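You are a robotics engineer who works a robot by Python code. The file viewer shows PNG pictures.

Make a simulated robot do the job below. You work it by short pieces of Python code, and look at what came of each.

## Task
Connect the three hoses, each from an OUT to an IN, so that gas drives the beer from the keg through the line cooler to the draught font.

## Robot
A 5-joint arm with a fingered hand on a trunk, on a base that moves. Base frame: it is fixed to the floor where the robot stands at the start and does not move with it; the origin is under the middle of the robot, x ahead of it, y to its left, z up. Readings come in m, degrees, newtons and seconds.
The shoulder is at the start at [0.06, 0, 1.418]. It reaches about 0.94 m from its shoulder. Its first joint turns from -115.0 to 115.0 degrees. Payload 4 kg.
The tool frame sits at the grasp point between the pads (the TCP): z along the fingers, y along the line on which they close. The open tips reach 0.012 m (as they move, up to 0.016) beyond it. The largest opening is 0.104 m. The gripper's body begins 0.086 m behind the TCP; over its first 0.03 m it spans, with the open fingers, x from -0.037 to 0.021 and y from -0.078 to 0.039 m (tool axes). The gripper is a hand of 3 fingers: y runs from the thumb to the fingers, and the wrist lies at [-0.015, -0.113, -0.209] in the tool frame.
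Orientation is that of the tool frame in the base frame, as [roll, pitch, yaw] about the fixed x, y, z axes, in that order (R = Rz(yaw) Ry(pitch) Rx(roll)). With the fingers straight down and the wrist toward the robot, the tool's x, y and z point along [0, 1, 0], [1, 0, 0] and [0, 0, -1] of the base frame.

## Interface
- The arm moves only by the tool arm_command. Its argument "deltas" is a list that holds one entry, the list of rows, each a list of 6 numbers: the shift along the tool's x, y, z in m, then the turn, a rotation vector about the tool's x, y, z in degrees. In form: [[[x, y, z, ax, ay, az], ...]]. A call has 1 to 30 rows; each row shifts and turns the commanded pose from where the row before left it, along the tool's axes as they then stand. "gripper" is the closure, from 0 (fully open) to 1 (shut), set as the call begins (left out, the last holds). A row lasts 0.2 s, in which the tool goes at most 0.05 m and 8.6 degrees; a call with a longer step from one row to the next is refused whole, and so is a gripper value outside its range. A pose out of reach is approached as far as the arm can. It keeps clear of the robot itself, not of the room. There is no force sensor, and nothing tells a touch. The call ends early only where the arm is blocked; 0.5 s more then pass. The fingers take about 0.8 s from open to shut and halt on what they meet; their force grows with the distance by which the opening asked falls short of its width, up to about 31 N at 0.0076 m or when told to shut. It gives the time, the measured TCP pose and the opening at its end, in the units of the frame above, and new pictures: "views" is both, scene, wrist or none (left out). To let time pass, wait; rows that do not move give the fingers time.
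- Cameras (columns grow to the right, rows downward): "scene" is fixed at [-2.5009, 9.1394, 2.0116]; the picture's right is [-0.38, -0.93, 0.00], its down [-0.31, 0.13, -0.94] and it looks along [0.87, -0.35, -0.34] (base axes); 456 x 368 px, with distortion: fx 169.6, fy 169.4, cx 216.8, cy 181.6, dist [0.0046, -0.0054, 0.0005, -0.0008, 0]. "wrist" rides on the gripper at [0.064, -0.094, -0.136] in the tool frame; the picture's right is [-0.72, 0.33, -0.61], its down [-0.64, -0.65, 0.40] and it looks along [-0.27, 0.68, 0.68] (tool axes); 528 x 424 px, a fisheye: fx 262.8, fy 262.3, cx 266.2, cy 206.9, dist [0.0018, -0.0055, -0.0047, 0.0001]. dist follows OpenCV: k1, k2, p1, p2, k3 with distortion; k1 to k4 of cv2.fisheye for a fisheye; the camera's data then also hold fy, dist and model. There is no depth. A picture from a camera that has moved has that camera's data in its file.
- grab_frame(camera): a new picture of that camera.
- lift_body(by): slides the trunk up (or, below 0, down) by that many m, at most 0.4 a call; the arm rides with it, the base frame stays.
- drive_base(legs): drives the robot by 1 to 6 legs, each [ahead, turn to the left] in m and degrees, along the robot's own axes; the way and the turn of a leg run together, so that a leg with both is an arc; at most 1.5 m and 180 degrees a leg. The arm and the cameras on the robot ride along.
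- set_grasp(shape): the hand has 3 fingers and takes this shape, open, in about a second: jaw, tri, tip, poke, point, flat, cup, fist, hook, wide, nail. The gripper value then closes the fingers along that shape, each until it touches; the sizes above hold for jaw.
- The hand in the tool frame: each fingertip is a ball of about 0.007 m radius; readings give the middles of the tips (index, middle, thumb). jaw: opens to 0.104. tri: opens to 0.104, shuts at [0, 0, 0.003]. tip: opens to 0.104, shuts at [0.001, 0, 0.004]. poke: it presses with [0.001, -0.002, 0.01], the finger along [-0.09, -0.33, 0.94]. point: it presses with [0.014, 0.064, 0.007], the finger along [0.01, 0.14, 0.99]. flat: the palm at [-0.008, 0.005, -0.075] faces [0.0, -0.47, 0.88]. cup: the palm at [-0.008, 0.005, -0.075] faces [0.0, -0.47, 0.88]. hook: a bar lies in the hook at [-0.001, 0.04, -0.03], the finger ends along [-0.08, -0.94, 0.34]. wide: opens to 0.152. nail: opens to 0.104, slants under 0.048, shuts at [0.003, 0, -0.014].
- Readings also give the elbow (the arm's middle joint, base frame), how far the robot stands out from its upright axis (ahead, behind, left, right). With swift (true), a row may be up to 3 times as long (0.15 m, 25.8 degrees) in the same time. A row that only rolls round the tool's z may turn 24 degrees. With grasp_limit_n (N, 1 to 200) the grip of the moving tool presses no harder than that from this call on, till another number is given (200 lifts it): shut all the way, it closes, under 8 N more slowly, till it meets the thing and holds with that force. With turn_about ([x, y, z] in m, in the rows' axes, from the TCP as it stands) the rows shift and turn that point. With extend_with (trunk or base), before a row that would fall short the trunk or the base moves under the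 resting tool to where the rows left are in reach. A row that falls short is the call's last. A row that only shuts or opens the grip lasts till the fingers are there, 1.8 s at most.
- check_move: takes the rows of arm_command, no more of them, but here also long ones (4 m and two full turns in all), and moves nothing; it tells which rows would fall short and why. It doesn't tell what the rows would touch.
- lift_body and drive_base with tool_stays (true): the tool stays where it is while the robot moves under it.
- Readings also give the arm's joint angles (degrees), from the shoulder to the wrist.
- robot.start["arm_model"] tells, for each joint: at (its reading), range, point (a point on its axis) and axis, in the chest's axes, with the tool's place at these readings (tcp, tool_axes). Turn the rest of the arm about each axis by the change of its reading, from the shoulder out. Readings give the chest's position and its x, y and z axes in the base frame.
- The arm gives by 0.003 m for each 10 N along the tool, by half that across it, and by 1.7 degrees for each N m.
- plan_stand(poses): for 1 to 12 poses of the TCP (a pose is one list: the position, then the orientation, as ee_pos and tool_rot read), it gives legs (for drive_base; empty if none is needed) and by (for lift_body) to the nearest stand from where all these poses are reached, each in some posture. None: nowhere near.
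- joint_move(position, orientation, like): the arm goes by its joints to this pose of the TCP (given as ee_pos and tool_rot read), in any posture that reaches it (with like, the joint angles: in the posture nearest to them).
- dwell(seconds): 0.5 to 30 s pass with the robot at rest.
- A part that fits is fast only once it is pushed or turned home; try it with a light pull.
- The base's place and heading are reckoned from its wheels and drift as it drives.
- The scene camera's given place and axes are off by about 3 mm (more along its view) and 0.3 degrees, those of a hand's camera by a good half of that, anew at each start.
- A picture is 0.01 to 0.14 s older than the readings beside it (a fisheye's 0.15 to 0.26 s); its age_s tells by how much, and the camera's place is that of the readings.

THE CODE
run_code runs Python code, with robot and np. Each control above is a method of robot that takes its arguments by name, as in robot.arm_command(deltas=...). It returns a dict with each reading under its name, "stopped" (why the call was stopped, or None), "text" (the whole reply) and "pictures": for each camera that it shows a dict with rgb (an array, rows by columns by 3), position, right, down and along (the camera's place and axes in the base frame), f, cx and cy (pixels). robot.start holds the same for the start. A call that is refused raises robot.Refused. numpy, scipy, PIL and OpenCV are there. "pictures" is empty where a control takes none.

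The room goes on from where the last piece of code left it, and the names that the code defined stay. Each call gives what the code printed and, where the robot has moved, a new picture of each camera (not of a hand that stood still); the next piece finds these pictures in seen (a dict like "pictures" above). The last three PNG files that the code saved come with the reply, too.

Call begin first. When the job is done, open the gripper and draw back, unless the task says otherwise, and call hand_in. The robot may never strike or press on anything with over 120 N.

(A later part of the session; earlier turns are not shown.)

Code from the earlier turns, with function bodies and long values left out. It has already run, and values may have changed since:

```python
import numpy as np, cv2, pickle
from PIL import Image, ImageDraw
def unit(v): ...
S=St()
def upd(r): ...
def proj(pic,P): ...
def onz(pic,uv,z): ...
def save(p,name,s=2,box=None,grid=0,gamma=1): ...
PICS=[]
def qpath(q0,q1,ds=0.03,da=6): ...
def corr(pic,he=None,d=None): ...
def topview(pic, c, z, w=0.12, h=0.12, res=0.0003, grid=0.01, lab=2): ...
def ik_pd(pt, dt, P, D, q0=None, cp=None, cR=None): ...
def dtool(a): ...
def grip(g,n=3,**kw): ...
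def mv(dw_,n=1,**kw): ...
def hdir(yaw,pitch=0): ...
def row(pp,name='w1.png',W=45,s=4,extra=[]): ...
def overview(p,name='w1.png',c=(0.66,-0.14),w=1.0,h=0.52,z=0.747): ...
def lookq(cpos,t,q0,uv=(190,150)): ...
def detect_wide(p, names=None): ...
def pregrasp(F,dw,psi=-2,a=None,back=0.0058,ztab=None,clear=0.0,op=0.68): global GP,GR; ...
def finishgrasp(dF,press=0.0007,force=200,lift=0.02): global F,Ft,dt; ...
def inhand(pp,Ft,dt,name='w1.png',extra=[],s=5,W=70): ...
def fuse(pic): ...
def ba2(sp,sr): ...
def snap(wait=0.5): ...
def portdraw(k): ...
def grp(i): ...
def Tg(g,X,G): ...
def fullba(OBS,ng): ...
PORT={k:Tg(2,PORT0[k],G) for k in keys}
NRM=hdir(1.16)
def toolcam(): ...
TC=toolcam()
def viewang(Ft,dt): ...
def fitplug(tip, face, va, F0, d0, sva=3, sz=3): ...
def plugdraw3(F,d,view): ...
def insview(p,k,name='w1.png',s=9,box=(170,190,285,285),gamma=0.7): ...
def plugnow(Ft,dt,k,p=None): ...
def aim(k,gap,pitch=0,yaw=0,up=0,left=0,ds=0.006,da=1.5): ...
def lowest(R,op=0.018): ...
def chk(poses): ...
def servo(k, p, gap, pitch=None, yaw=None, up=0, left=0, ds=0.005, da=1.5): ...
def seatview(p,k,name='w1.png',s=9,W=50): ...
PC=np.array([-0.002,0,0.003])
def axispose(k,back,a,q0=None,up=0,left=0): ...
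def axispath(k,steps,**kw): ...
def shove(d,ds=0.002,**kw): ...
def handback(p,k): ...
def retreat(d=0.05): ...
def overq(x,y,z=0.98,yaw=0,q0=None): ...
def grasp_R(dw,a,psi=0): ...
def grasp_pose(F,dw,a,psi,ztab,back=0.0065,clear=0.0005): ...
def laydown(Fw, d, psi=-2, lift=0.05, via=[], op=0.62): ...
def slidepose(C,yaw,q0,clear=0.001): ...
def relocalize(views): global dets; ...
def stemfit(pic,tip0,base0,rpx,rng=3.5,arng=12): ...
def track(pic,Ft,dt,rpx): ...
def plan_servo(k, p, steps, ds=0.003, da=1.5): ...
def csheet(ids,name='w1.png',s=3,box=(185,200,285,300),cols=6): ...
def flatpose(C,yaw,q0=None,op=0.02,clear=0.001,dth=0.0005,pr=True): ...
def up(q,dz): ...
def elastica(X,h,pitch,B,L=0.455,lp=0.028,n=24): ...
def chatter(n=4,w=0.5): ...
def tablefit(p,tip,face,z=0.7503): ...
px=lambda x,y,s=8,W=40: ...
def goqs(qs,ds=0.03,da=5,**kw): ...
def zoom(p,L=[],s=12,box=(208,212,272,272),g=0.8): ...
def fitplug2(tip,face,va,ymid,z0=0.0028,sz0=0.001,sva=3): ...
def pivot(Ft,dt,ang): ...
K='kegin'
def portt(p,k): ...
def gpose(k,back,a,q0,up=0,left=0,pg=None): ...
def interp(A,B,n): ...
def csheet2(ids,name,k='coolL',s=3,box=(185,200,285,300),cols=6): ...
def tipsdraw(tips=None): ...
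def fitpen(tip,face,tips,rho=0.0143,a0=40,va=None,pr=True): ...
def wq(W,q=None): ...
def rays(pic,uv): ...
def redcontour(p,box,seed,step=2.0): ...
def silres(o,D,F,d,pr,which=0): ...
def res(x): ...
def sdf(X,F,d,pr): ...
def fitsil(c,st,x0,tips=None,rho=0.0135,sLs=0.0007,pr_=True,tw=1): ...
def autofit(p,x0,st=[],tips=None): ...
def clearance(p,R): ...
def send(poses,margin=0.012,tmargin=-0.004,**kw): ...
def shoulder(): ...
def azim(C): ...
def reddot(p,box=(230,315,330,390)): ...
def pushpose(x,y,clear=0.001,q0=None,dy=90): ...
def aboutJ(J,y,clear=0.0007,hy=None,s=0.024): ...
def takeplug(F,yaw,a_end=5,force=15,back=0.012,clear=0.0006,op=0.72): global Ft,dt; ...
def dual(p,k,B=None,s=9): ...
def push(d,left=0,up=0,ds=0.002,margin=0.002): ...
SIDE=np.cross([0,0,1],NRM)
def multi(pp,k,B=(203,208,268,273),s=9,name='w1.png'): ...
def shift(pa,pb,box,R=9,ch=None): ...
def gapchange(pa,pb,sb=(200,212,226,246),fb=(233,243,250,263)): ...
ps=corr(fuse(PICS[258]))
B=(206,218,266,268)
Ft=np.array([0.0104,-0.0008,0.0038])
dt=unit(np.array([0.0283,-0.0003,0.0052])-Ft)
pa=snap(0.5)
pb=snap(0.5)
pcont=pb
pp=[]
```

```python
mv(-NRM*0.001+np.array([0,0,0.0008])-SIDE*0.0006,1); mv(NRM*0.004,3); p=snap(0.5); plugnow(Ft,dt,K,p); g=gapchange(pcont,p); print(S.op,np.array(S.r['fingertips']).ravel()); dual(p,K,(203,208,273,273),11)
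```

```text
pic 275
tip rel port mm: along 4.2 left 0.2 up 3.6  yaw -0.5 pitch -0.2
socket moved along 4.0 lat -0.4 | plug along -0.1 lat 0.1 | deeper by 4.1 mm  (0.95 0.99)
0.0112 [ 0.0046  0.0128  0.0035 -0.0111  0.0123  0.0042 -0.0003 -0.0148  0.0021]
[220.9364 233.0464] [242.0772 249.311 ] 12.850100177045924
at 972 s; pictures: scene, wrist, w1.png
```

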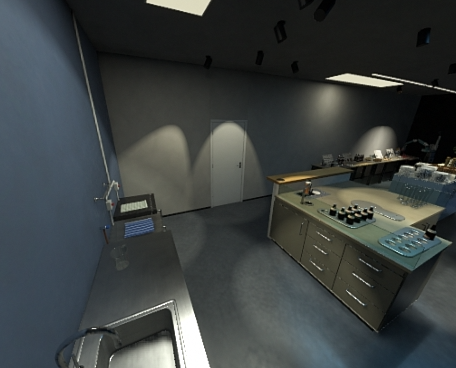

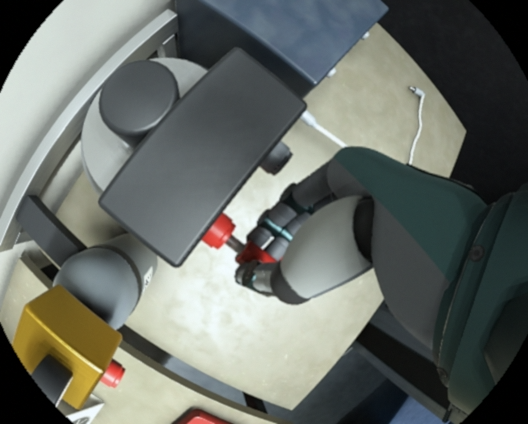

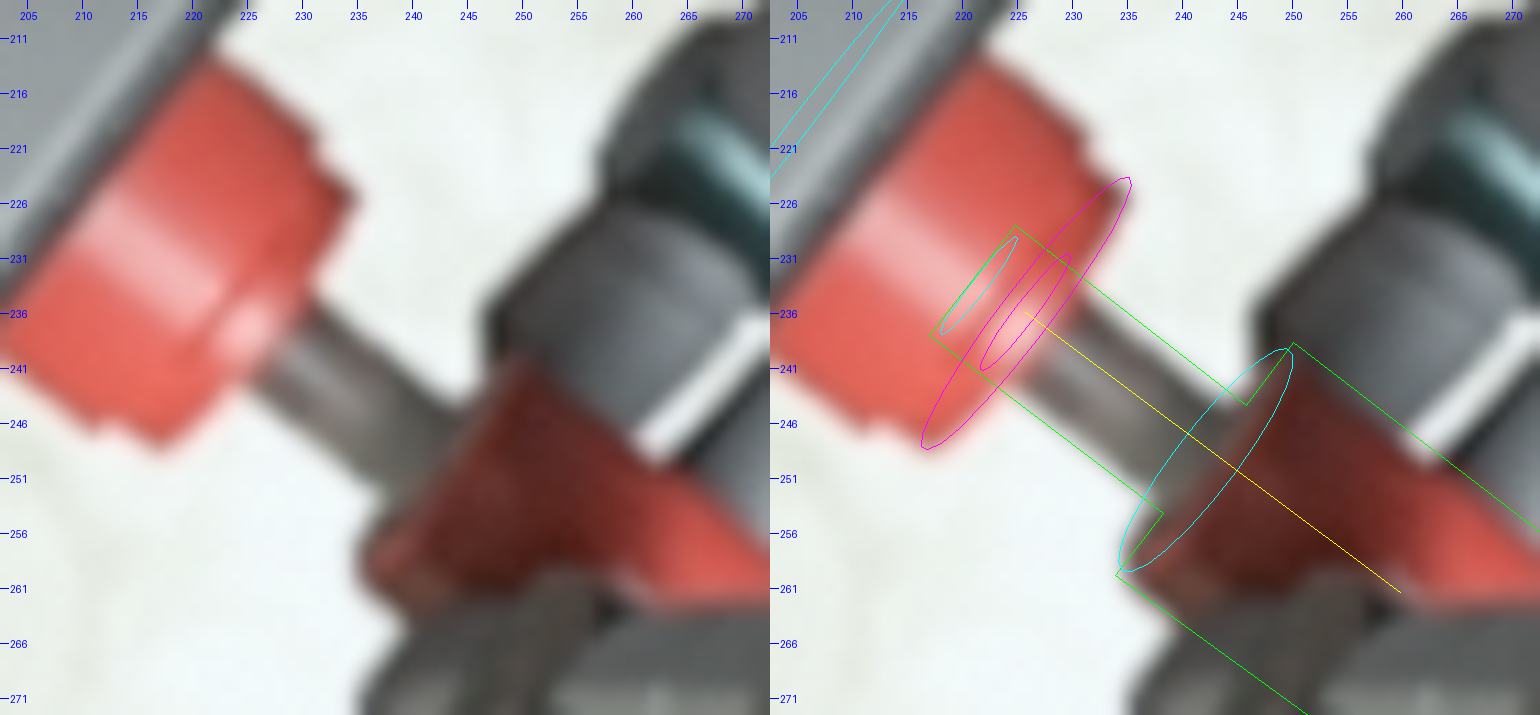

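```python
pp=[p]
def sbox(p,k):
    c=proj(p,PORT[k]+NRM*0.004); return (int(c[0]-16),int(c[1]-18),int(c[0]+8),int(c[1]+14))
for i in range(4):
    assert clearance(S.p+NRM*0.003,S.R)[0]>0.002
    mv(NRM*0.003,2); p=snap(0.5); plugnow(Ft,dt,K,p); g=gapchange(pp[-1],p,sb=sbox(pp[-1],K),fb=(236,248,254,263)); pp.append(p); print(S.op,np.array(S.r['fingertips']).ravel())
    if g<1.6: break
multi(pp[-3:],K,B=(208,212,273,273))
```

```text
pic 276
tip rel port mm: along 6.0 left 0.6 up 2.7  yaw -0.4 pitch -0.3
socket moved along 2.3 lat 0.3 | plug along 0.5 lat 0.1 | deeper by 1.8 mm  (0.99 0.98)
0.0112 [ 0.0046  0.0128  0.0035 -0.0111  0.0123  0.0042 -0.0003 -0.0148  0.0021]
pic 277
tip rel port mm: along 10.9 left -0.2 up 2.5  yaw -0.4 pitch -0.3
socket moved along 4.6 lat 0.2 | plug along 0.3 lat 0.2 | deeper by 4.3 mm  (0.97 0.98)
0.0112 [ 0.0046  0.0128  0.0035 -0.0111  0.0123  0.0042 -0.001  -0.0137  0.0038]
pic 278
tip rel port mm: along 11.7 left 0.6 up 3.3  yaw -0.5 pitch -0.4
socket moved along 2.0 lat -0.1 | plug along 0.1 lat -0.1 | deeper by 1.8 mm  (0.98 0.97)
0.0112 [ 0.0046  0.0128  0.0035 -0.0111  0.0123  0.0042 -0.001  -0.0137  0.0038]
pic 279
tip rel port mm: along 14.0 left -0.4 up 2.8  yaw -0.5 pitch -0.4
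socket moved along 1.8 lat 0.3 | plug along 0.7 lat 0.1 | deeper by 1.1 mm  (0.99 0.96)
0.0114 [ 0.006   0.0127  0.0043 -0.0114  0.0129  0.0042 -0.001  -0.0137  0.0038]
at 977 s; pictures: scene, wrist, w1.png
```

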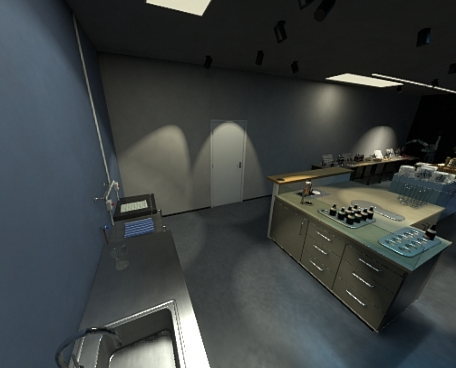

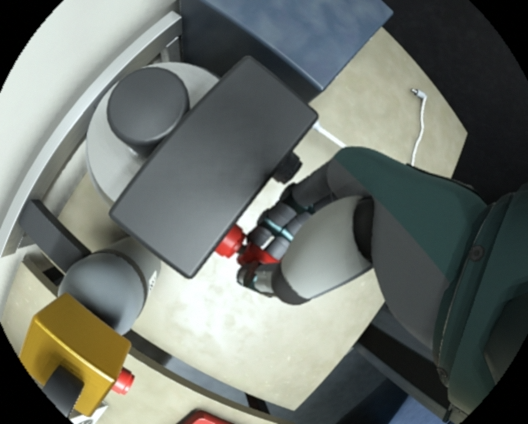

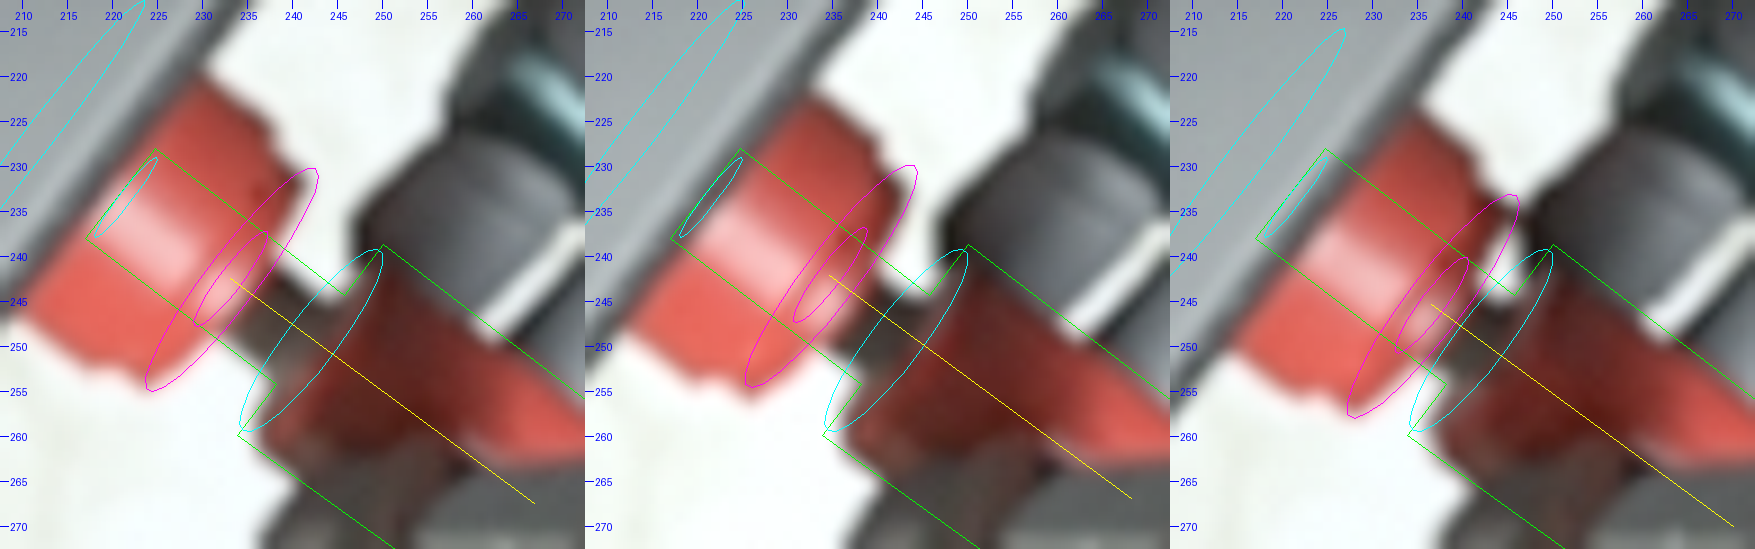

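```python
mv(-NRM*0.001,1); grip(0.80,3); pa=snap(0.5); pb=snap(1.5); gapchange(p,pa,sb=sbox(p,K),fb=(236,248,254,263))
B=(208,212,293,292); Image.fromarray(np.hstack([zoom(x,portt(x,K),7,B,0.6) for x in (p,pa,pb)])).save('w1.png')
```

```text
opening 0.0187 [ 0.0061  0.0165  0.0044 -0.0106  0.0167  0.0039 -0.0006 -0.0182  0.0026]
pic 280
pic 281
socket moved along 2.2 lat -0.3 | plug along 1.5 lat 0.1 | deeper by 0.7 mm  (0.90 0.91)
at 981 s; pictures: scene, wrist, w1.png
```

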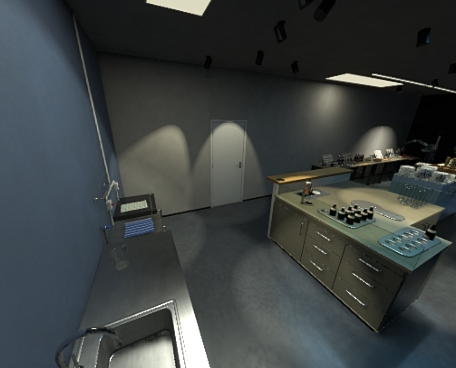

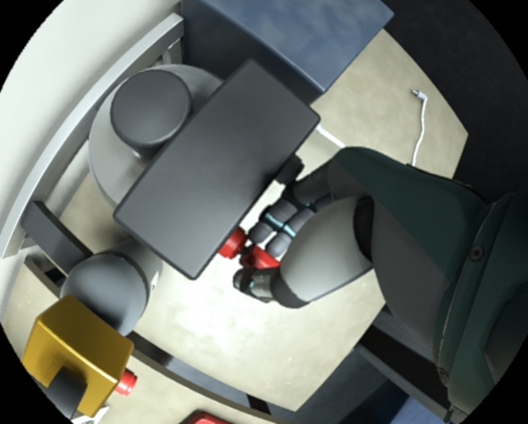

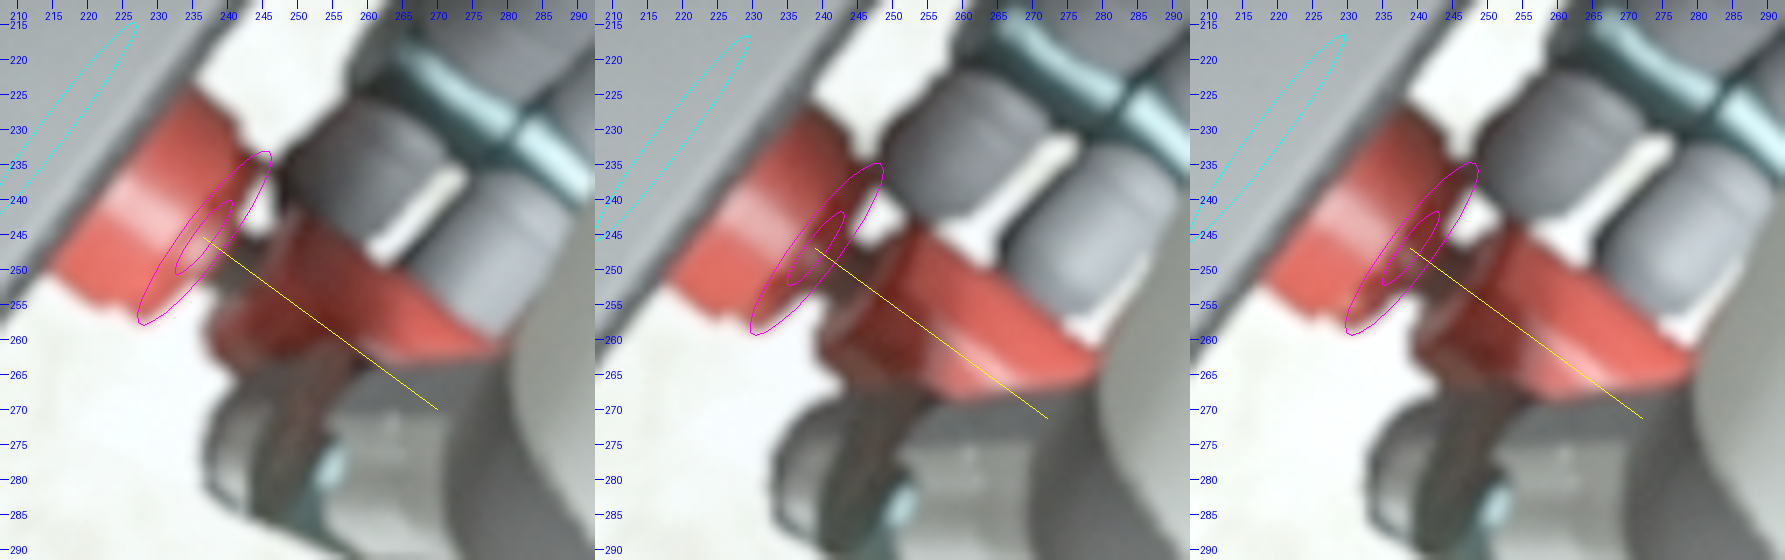

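```python
mv(-NRM*0.008,2,gripper=0.66); 
poses,q=axispath(K,[(0.026,10),(0.027,25),(0.027,42),(0.026,58)],up=0.0015); print(len(poses),q,np.min([clearance(*x) for x in poses],0))
send(poses,margin=0.005); p=snap(0.5); print('back',handback(p,K))
B5=(180,205,300,295)
def pview(pp,k,s=7,name='w1.png'): Image.fromarray(np.hstack([zoom(x,portt(x,k)+tipsdraw(x.get('tips')),s,B5,0.7) for x in pp])).save(name)
Image.fromarray(np.hstack([zoom(p,[],7,B5,0.7),zoom(p,portt(p,K)+tipsdraw()+[(PC,(0,255,0))],7,B5,0.7)])).save('w1.png')
```

```text
16 [ 53.6422  42.3234 108.7731 -14.5539 120.2684] [0.0201 0.2561]
  err mm [-1.1 -0.2 -0.2] deg [ 0.15  0.18 -0.07]
pic 282
back 26.66483749659876
at 985 s; pictures: scene, wrist, w1.png
```

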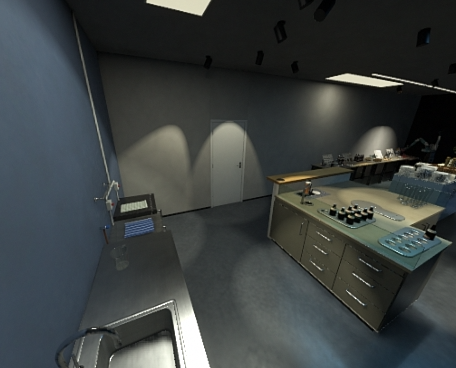

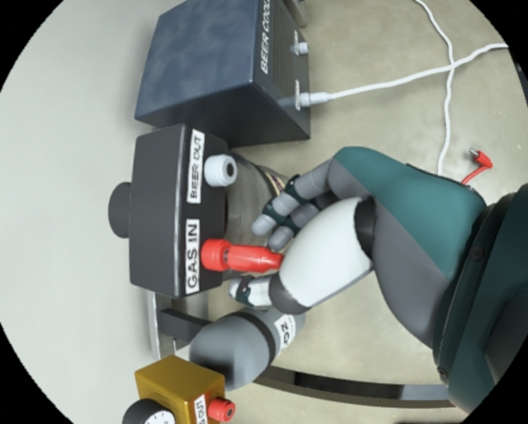

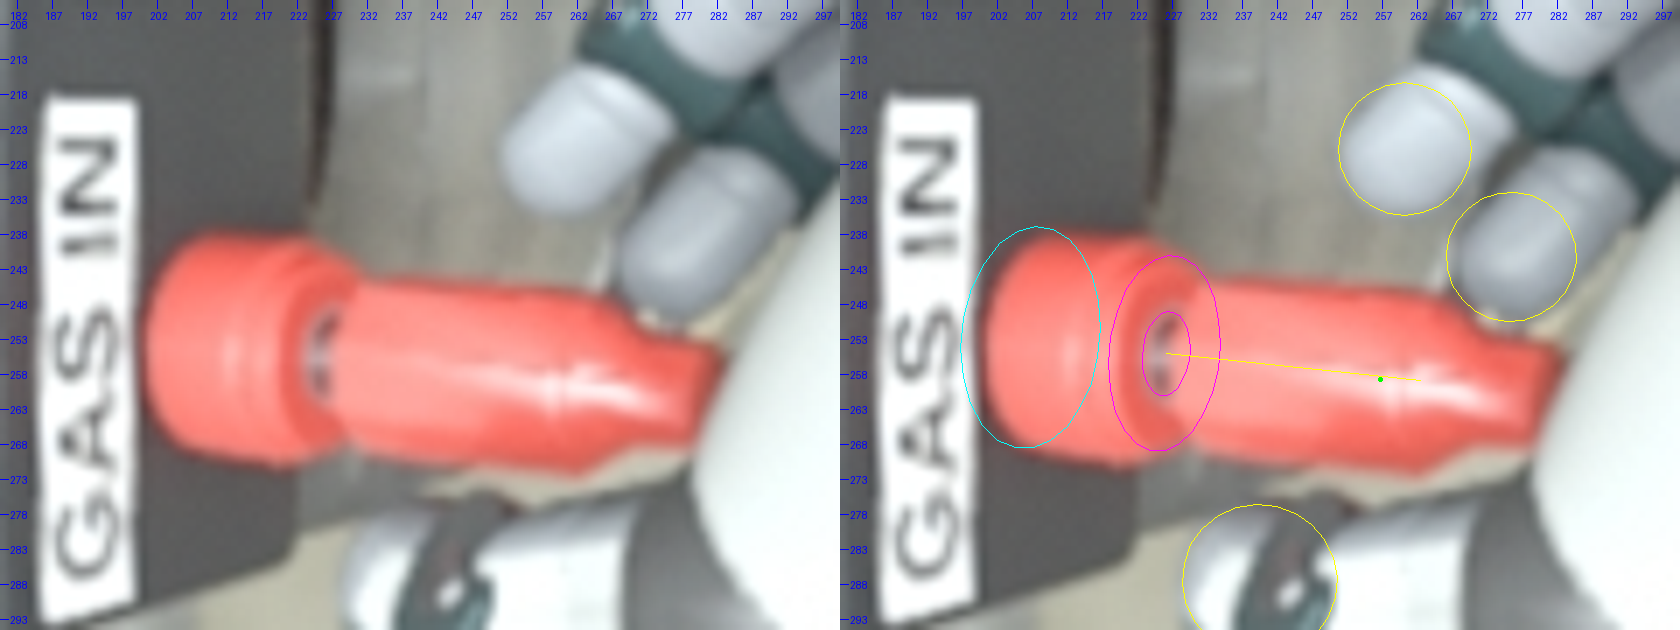

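```python
mv(NRM*0.002+[0,0,-0.0015],1); grip(1,6,grasp_limit_n=5); grip(1,3,grasp_limit_n=200); p0=snap(0); b0=handback(p0,K); print('back',b0)
pp=[p0]
for i in range(4):
    mv(NRM*0.002,1); p=snap(0.5); pp.append(p); print('cmd',2*(i+1),'moved %.1f'%(b0-handback(p,K)),S.op,np.array(S.r['fingertips']).ravel())
    s_,_=shift(p0,p,(196,236,222,274),12); f_,_=shift(p0,p,(236,242,262,256),6); print('   socket',s_,'plug',f_)
B6=(195,225,290,285); Image.fromarray(np.vstack([np.hstack([zoom(x,[],6,B6,0.8) for x in r_]) for r_ in (pp[:3],pp[2:5])])).save('w1.png')
```

```text
opening 0.0112 [ 0.0053  0.0116  0.0049 -0.0124  0.0121  0.0043  0.0008 -0.016   0.003 ]
opening 0.0087 [ 0.0081  0.0102  0.0041 -0.0101  0.0109  0.0039  0.     -0.013   0.0018]
pic 283
back 23.47081110683972
pic 284
cmd 2 moved 0.3 0.0085 [ 0.0067  0.01    0.0036 -0.0113  0.0125  0.0041  0.     -0.013   0.0018]
   socket [0.25 0.5 ] plug [0.   0.25]
pic 285
cmd 4 moved 0.3 0.0086 [ 0.0067  0.01    0.0036 -0.0113  0.0125  0.0041  0.     -0.013   0.0018]
   socket [0.5 0.5] plug [0.25 0.25]
pic 286
cmd 6 moved 0.6 0.0091 [ 0.0067  0.01    0.0036 -0.0113  0.0125  0.0041  0.     -0.013   0.0018]
   socket [0.5 0.5] plug [0.25 0.25]
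pic 287
cmd 8 moved 1.3 0.0089 [ 0.0067  0.01    0.0036 -0.0137  0.0107  0.0037  0.     -0.0118  0.0018]
   socket [2.5  0.75] plug [0.75 0.5 ]
at 992 s; pictures: scene, wrist, w1.png
```

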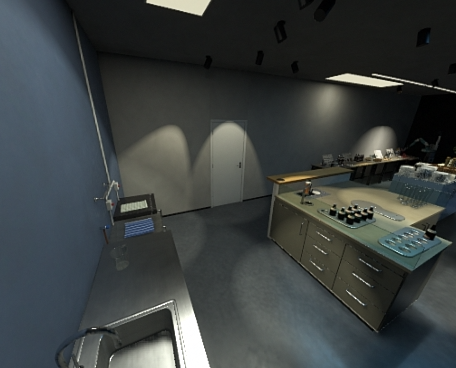

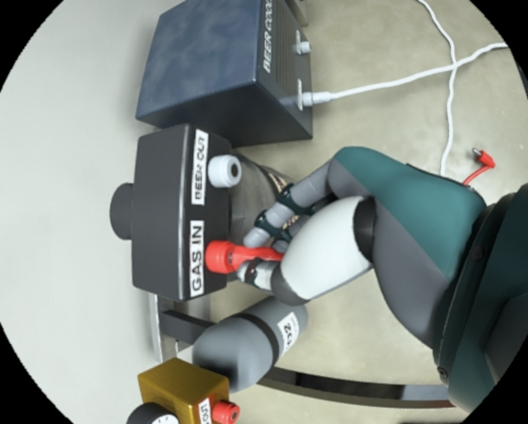

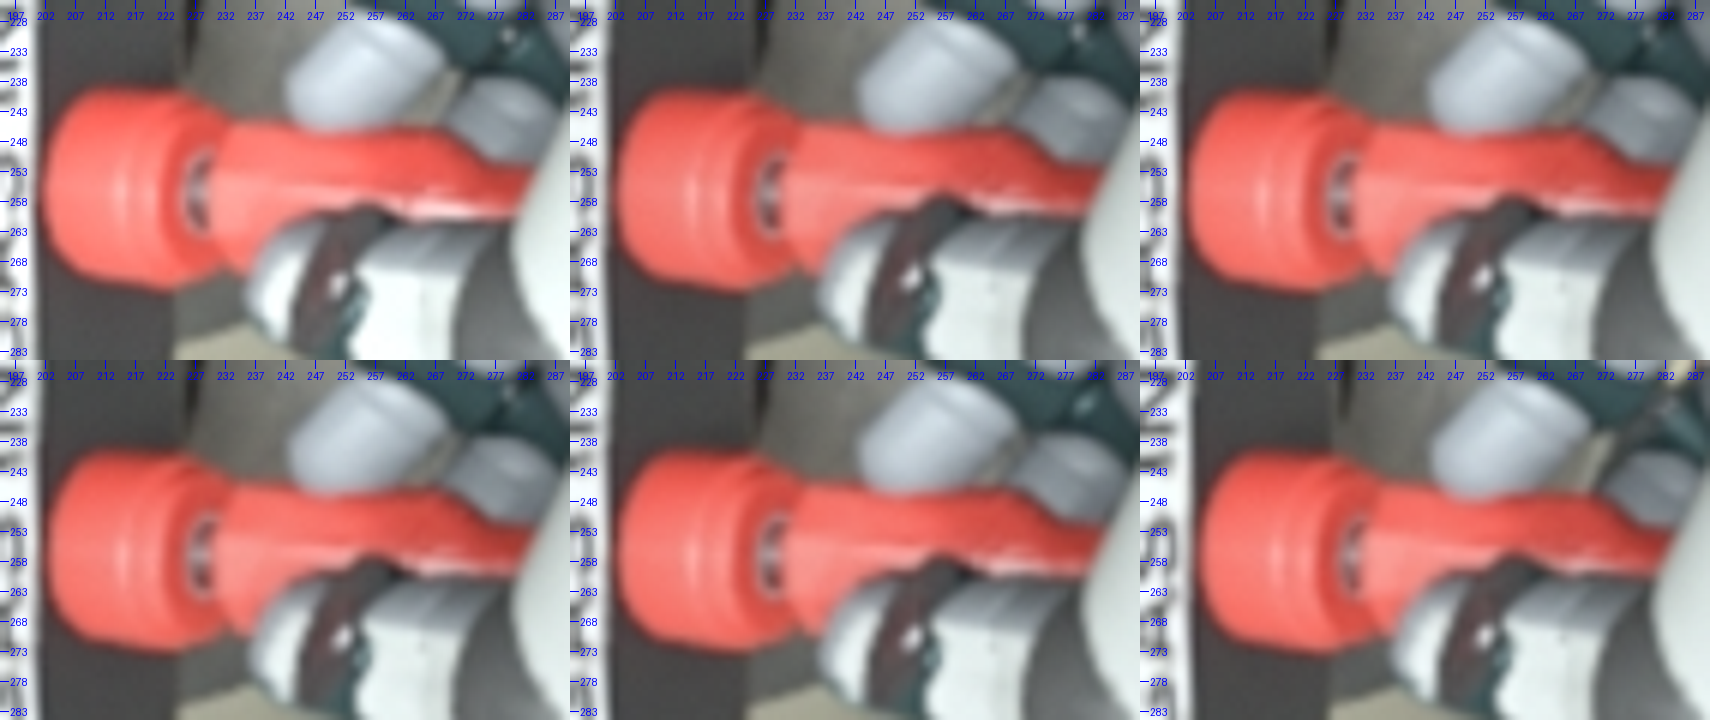

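```python
cmd=8; pp=[pp[-1]]
for i in range(3):
    st=1.5 if i else 2; mv(NRM*st*1e-3,1); cmd+=st; p=snap(0.5); pp.append(p); m=b0-handback(p,K); print('cmd',cmd,'moved %.1f'%m,S.op,np.array(S.r['fingertips']).ravel())
    if m>3.8 or cmd-m>10: break
Image.fromarray(np.hstack([zoom(x,[],6,B6,0.8) for x in pp[-3:]])).save('w1.png')
```

```text
pic 288
cmd 10 moved 2.5 0.009 [ 0.0067  0.01    0.0036 -0.0137  0.0107  0.0037  0.     -0.0118  0.0018]
pic 289
cmd 11.5 moved 7.2 0.0085 [ 0.0048  0.0105  0.0033 -0.0144  0.0103  0.0026  0.     -0.0118  0.0018]
at 995 s; pictures: scene, wrist, w1.png
```

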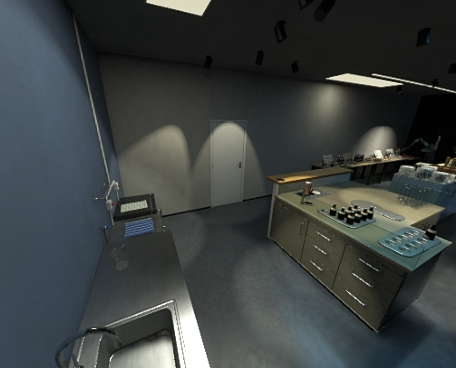

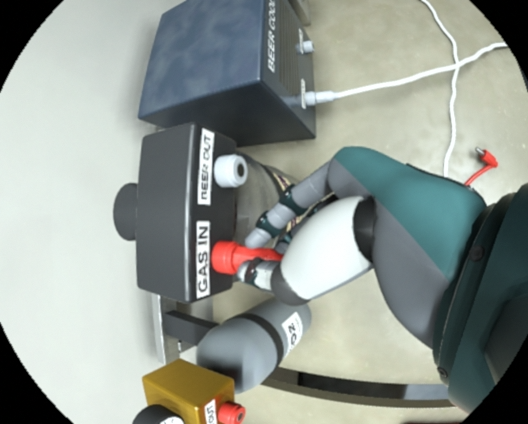

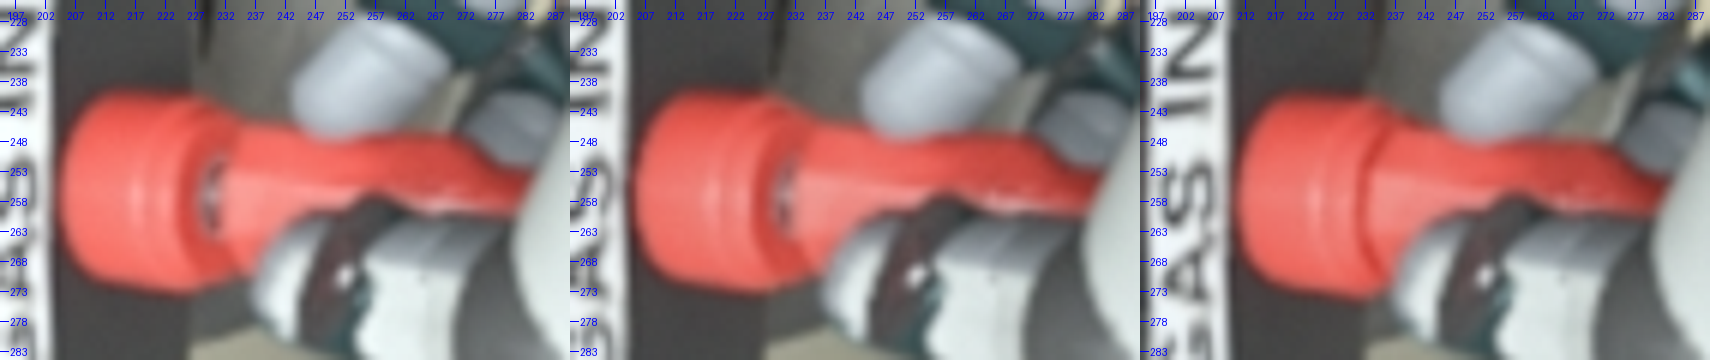

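```python
mv(NRM*0.0015,1); cmd+=1.5; pa=snap(0.5); m=b0-handback(pa,K); print(cmd,m)
mv(-NRM*(cmd-m+3)*1e-3,3); pb=snap(0.5); print('pull: hand moved back',m-(b0-handback(pb,K)))
mv(NRM*0.003,1); grip(0.64,3); pc=snap(0.5)
Image.fromarray(np.hstack([zoom(x,[],6,B6,0.8) for x in (pa,pb,pc)])).save('w1.png')
```

```text
pic 290
13.0 7.519455009115674
pic 291
pull: hand moved back 2.606081779835293
opening 0.0389 [ 0.0057  0.0257  0.0046 -0.0107  0.0258  0.0038  0.0009 -0.0261  0.0028]
pic 292
at 1000 s; pictures: scene, wrist, w1.png
```

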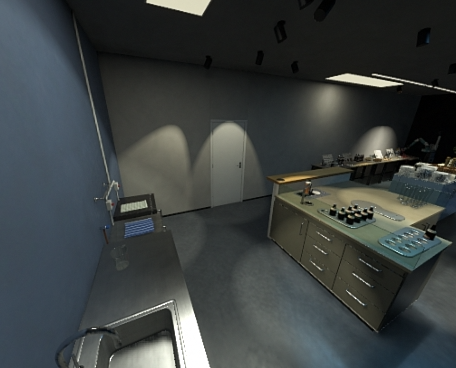

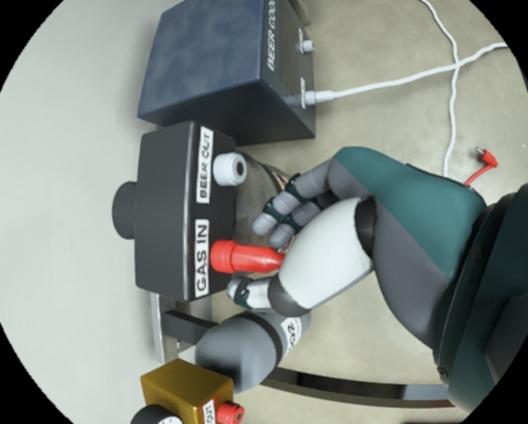

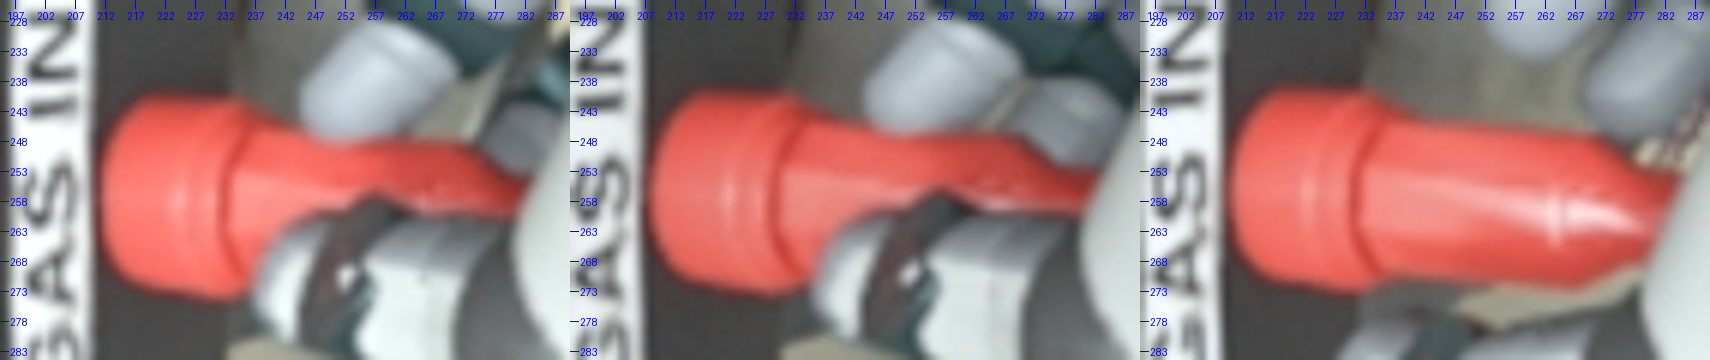

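```python
def pulltest(k,d=0.0035):
    grip(1,6,grasp_limit_n=5); grip(1,2,grasp_limit_n=18); pa=snap(0); mv(-NRM*d,2); pb=snap(0.5); mv(NRM*d,2); grip(0.64,3); pc=snap(0.5)
    print('pull %.1f mm commanded, hand moved %.1f'%(d*1000,handback(pb,k)-handback(pa,k)))
    Image.fromarray(np.hstack([zoom(x,[],6,B6,0.8) for x in (pa,pb,pc)])).save('w2.png')
pulltest(K)
def leave():
    # out along the open side (+x of the tool), then back and up
    q1=ik_pd(PC,dtool(58),S.p+S.R@PC+S.R@np.array([0.026,0,-0.016])-NRM*0.005,NRM,S.q)[0]
    q2=ik_pd(PC,dtool(58),S.p+S.R@PC+S.R@np.array([0.04,0,-0.025])-NRM*0.05+[0,0,0.03],NRM,q1)[0]
    goqs([S.q,q1,q2],ds=0.012,margin=0.005)
leave()
q=overq(0.66,0.0,1.08,60); goqs([S.q,q],da=6); pA=snap(); overview(pA,'w1.png',c=(0.64,-0.10),h=0.6)
```

```text
opening 0.0125 [ 0.0059  0.0133  0.0037 -0.0105  0.0133  0.0036  0.0001 -0.0152  0.0031]
opening 0.0124 [ 0.0063  0.0118  0.0044 -0.0105  0.0133  0.0036  0.0004 -0.0144  0.0029]
pic 293
pic 294
opening 0.0367 [ 0.0059  0.0259  0.005  -0.0109  0.0255  0.0041 -0.0003 -0.0268  0.003 ]
pic 295
pull 3.5 mm commanded, hand moved 0.6
  err mm [-1.2  0.5 -0.3] deg [ 0.09  0.14 -0.02]
  err mm [0.2 1.  0.6] deg [-0.23 -0.21 -0.1 ]
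pic 296
at 1014 s; pictures: scene, wrist, w2.png, w1.png
```

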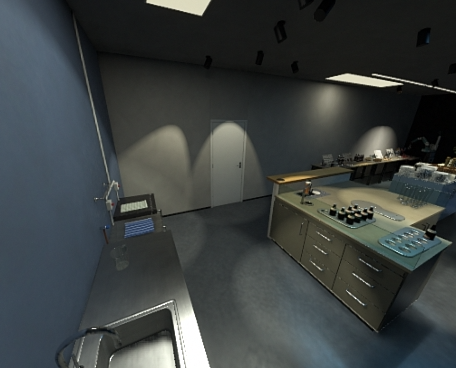

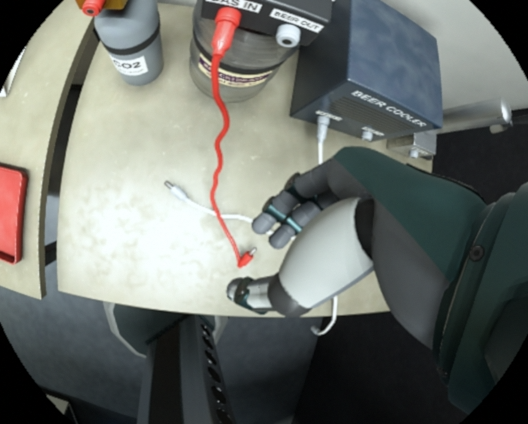

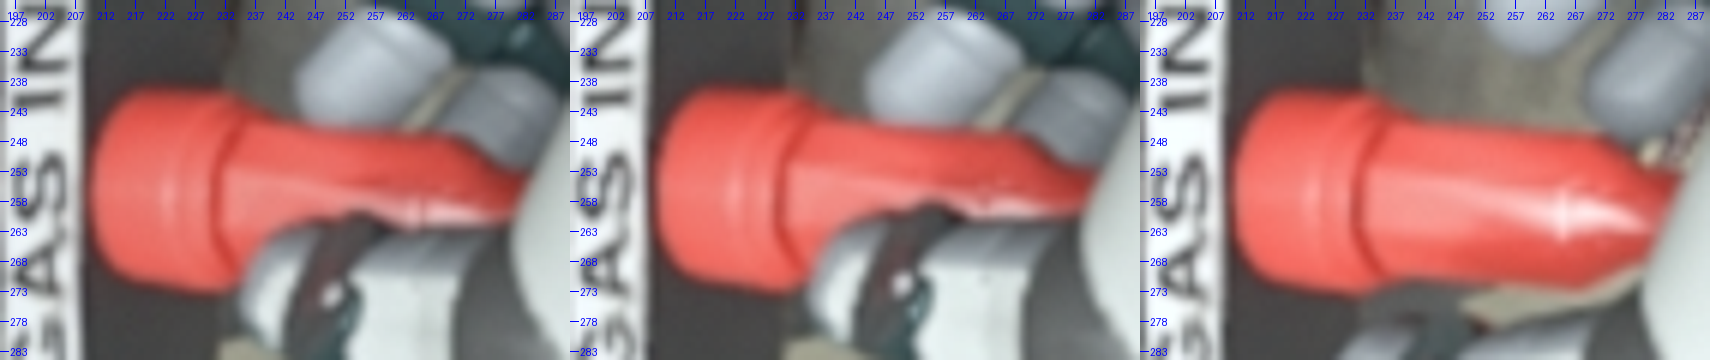

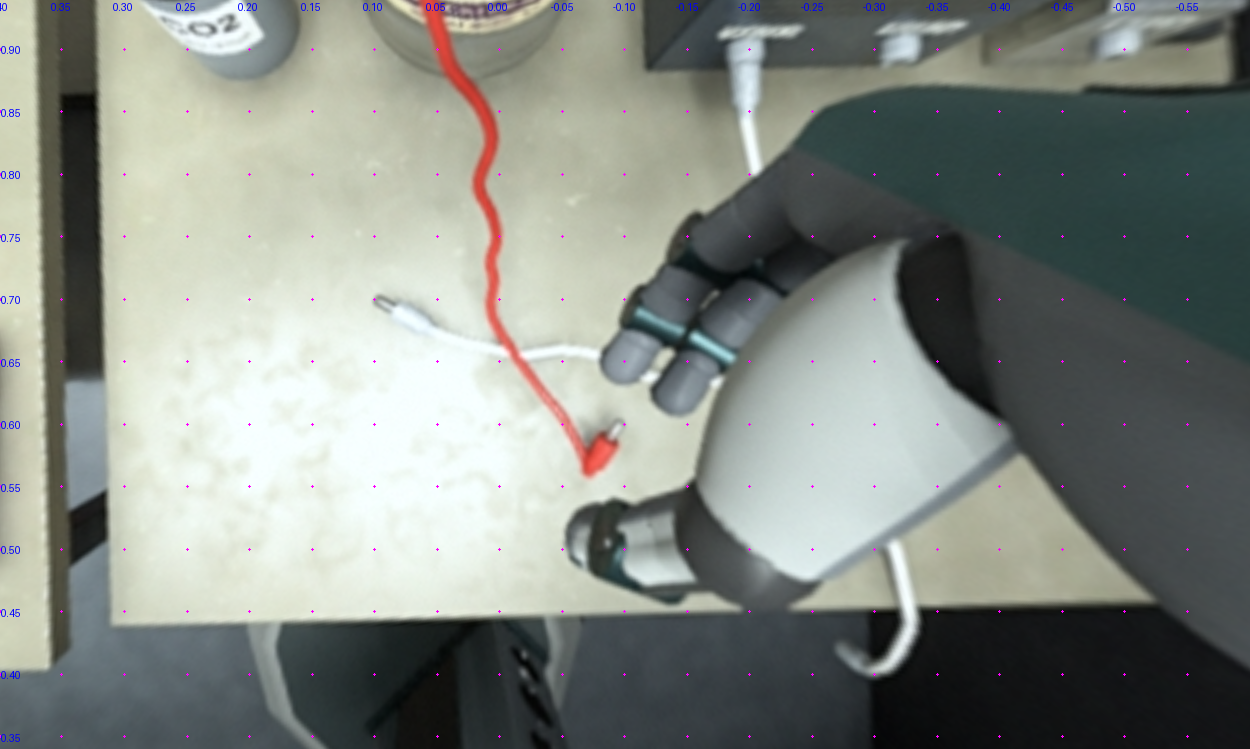

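```python
upd(robot.lift_body(by=0.10))
WP=[pushpose(x,y,dy=d_) for x,y,d_ in [(0.613,-0.071,100),(0.605,-0.02,95),(0.595,0.04,90),(0.585,0.10,90),(0.58,0.145,90)]]
qs=[S.q,up(pushpose(0.58,-0.10),0.16),up(WP[0],0.06),up(WP[0],0.025)]
assert chk(sum([qpath(a,b,0.04,8) for a,b in zip(qs,qs[1:]+[WP[0]])],[]))
goqs(qs,da=6,gripper=0.98,grasp_limit_n=10); p0=snap(0.5)
```

```text
every row is in reach
  err mm [1.4 0.9 1.1] deg [-0.27 -0.14  0.14]
pic 297
at 1021 s; pictures: scene, wrist
```

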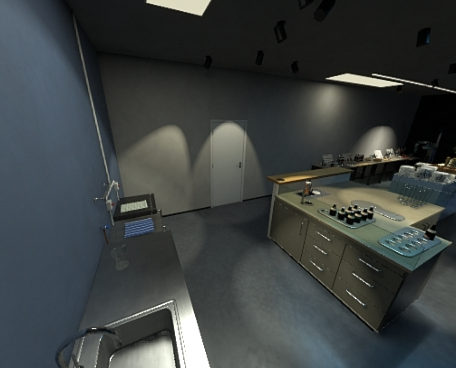

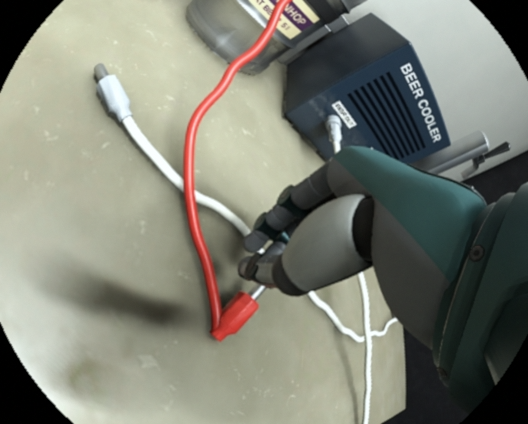

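```python
goqs([S.q,WP[0]],ds=0.008); goqs([S.q]+WP[1:],ds=0.012); p1=snap(0.5); save(p1,'w2.png',1)
mv([0,-0.02,0],1); mv([0,-0.03,0.06],2); p2=snap(0.5)
Image.fromarray(topview(p2,(0.56,0.14),0.7503,0.26,0.22,0.0003,0.01,2)).save('w1.png')
```

```text
err mm [ 0.6 -0.9 -1.2] deg [-0.37 -0.11  0.14]
  err mm [-1.1  1.   3.7] deg [ 0.13  0.19 -0.11]
pic 298
pic 299
at 1030 s; pictures: scene, wrist, w2.png, w1.png
```

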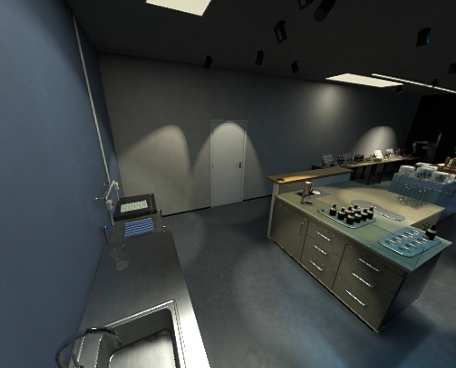

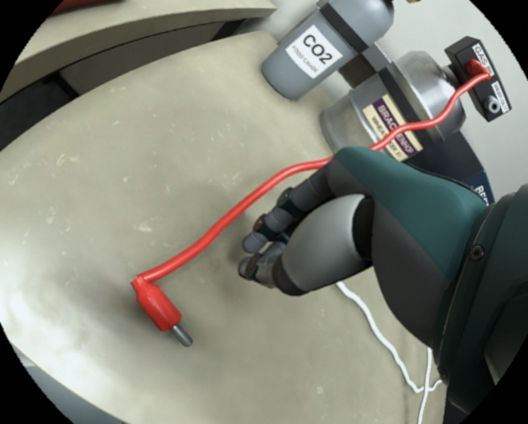

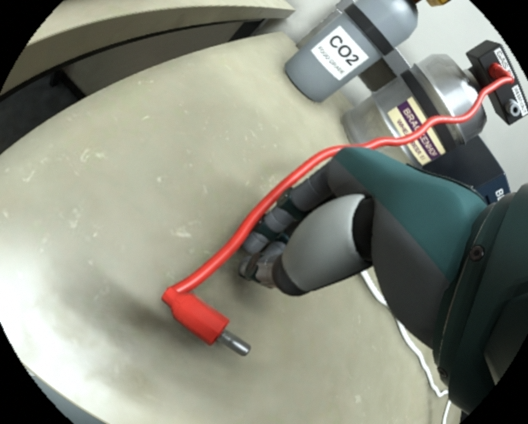

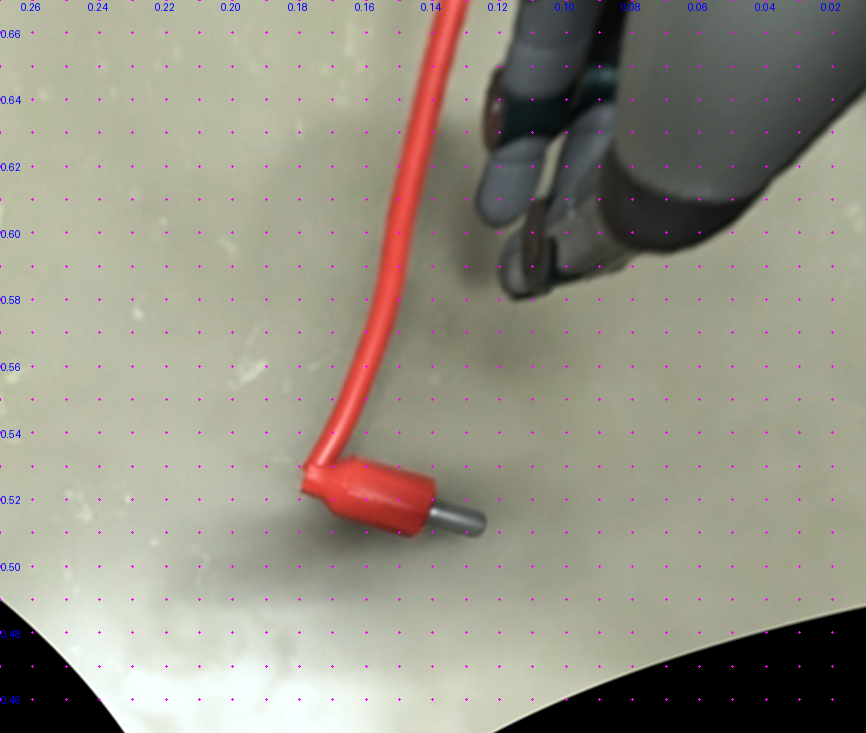

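```python
upd(robot.lift_body(by=0.06))
J=np.array([0.526,0.177])
def pp_(x,y,dy=90): return flatpose((x,y),azim((x,y))+dy,[S.base[2]-azim((x,y)),100,105,-65,0],op=0.0,clear=0.001,dth=0.0005,pr=False)[0]
WP=[pp_(*(J+0.040*hdir(a)[:2])) for a in np.arange(-66,-226,-15.9)]
qs=[S.q,up(WP[0],0.04),WP[0]]
assert chk(sum([qpath(a,b,0.04,8) for a,b in zip(qs+WP[1:-1],qs[1:]+WP[1:])],[]))
goqs(qs,ds=0.015); goqs([S.q]+WP[1:6],ds=0.008); p1=snap(0)
Image.fromarray(topview(p1,(0.52,0.18),0.7503,0.16,0.16,0.0003,0.01,2)).save('w1.png')
```

```text
every row is in reach
  err mm [-2.2 -0.4  0. ] deg [-0.32  0.14  0.32]
  err mm [ 2.4 -0.1  1.6] deg [ 0.15 -0.43 -0.18]
pic 300
at 1036 s; pictures: scene, wrist, w1.png
```

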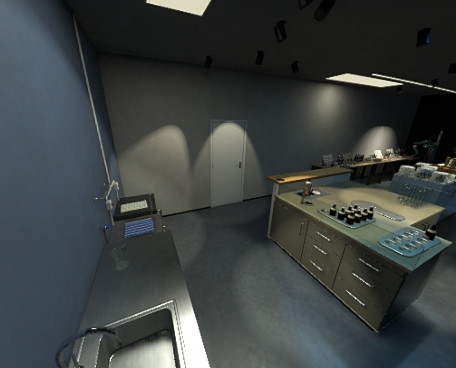

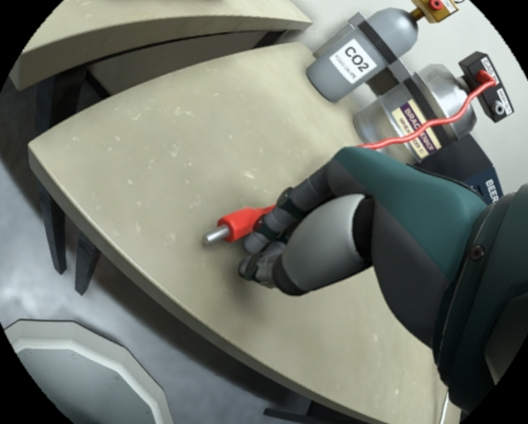

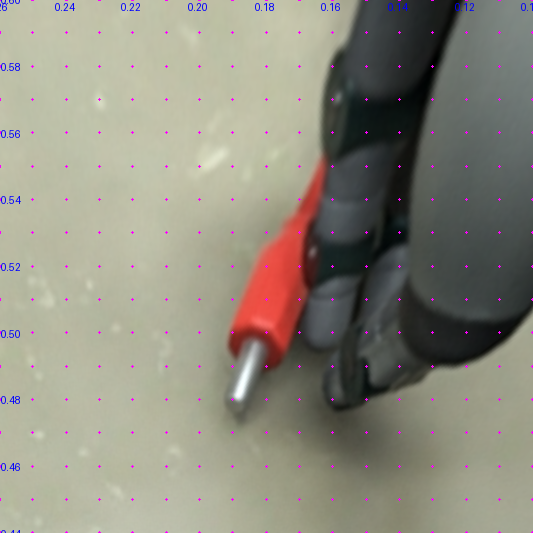

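```python
J=np.array([0.532,0.172])
WP=[pp_(*(J+0.040*hdir(a)[:2])) for a in np.linspace(190,132,5)]
goqs([S.q]+WP,ds=0.008); mv([-0.004,-0.002,0.0],1); mv([0,0,0.03],2)
qa,Pa,Ra=flatpose((0.535,0.196),88,S.q,dth=0.0005,op=0.017)
goqs([S.q,up(qa,0.028)],ds=0.015,gripper=0.66); p=snap(0.5)
Image.fromarray(topview(p,(0.535,0.195),0.7503,0.10,0.10,0.000125,0.01,1)).save('w1.png')
```

```text
err mm [ 0.7  0.8 -1. ] deg [ 0.08  0.13 -0.06]
[ 37.1 101.8 101.8 -64.8  12.5] a 8.2 cost 0.0 tips z [0.0106 0.008  0.0085]
  err mm [-1.3 -0.9  1.1] deg [-0.07 -0.14 -0.11]
pic 301
at 1042 s; pictures: scene, wrist, w1.png
```

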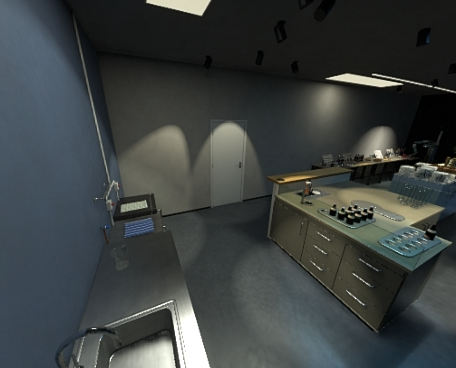

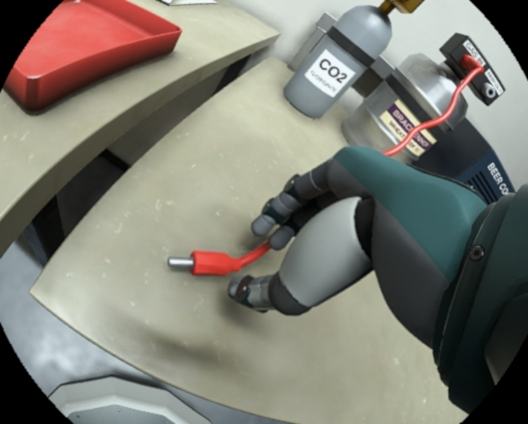

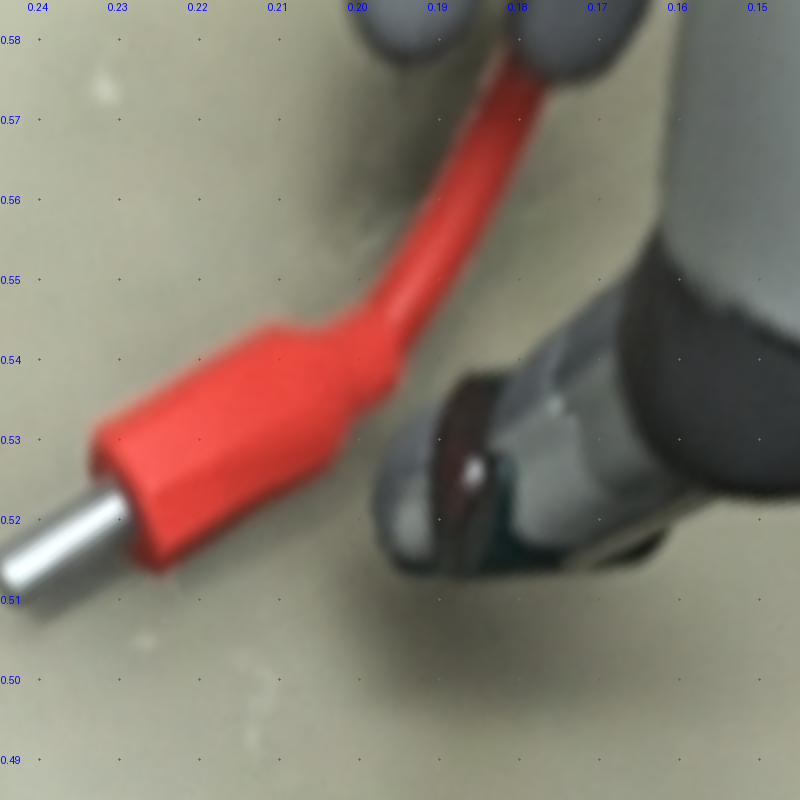

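```python
def turnplug(F,y0,y1,dh=0):
    F=np.array([F[0],F[1],0.7503]); J=F-0.036*hdir(y0)
    f=lambda y:flatpose(J+0.024*hdir(y),y+dh,S.q,dth=0.0005,op=0.016,clear=0.0007,pr=False)[0]
    qa=f(y0); goqs([S.q,up(qa,0.02),up(qa,0.008)],ds=0.012,da=4,gripper=0.7); goqs([S.q,qa],ds=0.004); grip(1,6,grasp_limit_n=3)
    goqs([S.q]+[f(y) for y in np.linspace(y0,y1,int(abs(y1-y0)/10)+2)[1:]],ds=0.005,da=3)
    grip(0.68,3); mv([0,0,0.012],1); p=snap(); c=J+0.026*hdir(y1)
    Image.fromarray(topview(p,np.round(c[:2],3),0.7503,0.10,0.10,0.000125,0.01,1)).save('w1.png'); return p
p=turnplug((0.5225,0.229),121,89,dh=-3)
```

```text
err mm [ 0.2  0.2 -0.5] deg [ 0.11  0.17 -0.22]
  err mm [ 1.  -0.1  0. ] deg [-0.11 -0.05  0.  ]
opening 0.0143 [ 0.0047  0.0129  0.0032 -0.011   0.0133  0.0045  0.0007 -0.0157  0.003 ]
  err mm [ 0.1 -0.3 -0.3] deg [-0.03  0.06 -0.02]
opening 0.0355 [ 0.0062  0.0226  0.0044 -0.011   0.0244  0.0046 -0.0003 -0.0268  0.0027]
pic 302
at 1055 s; pictures: scene, wrist, w1.png
```

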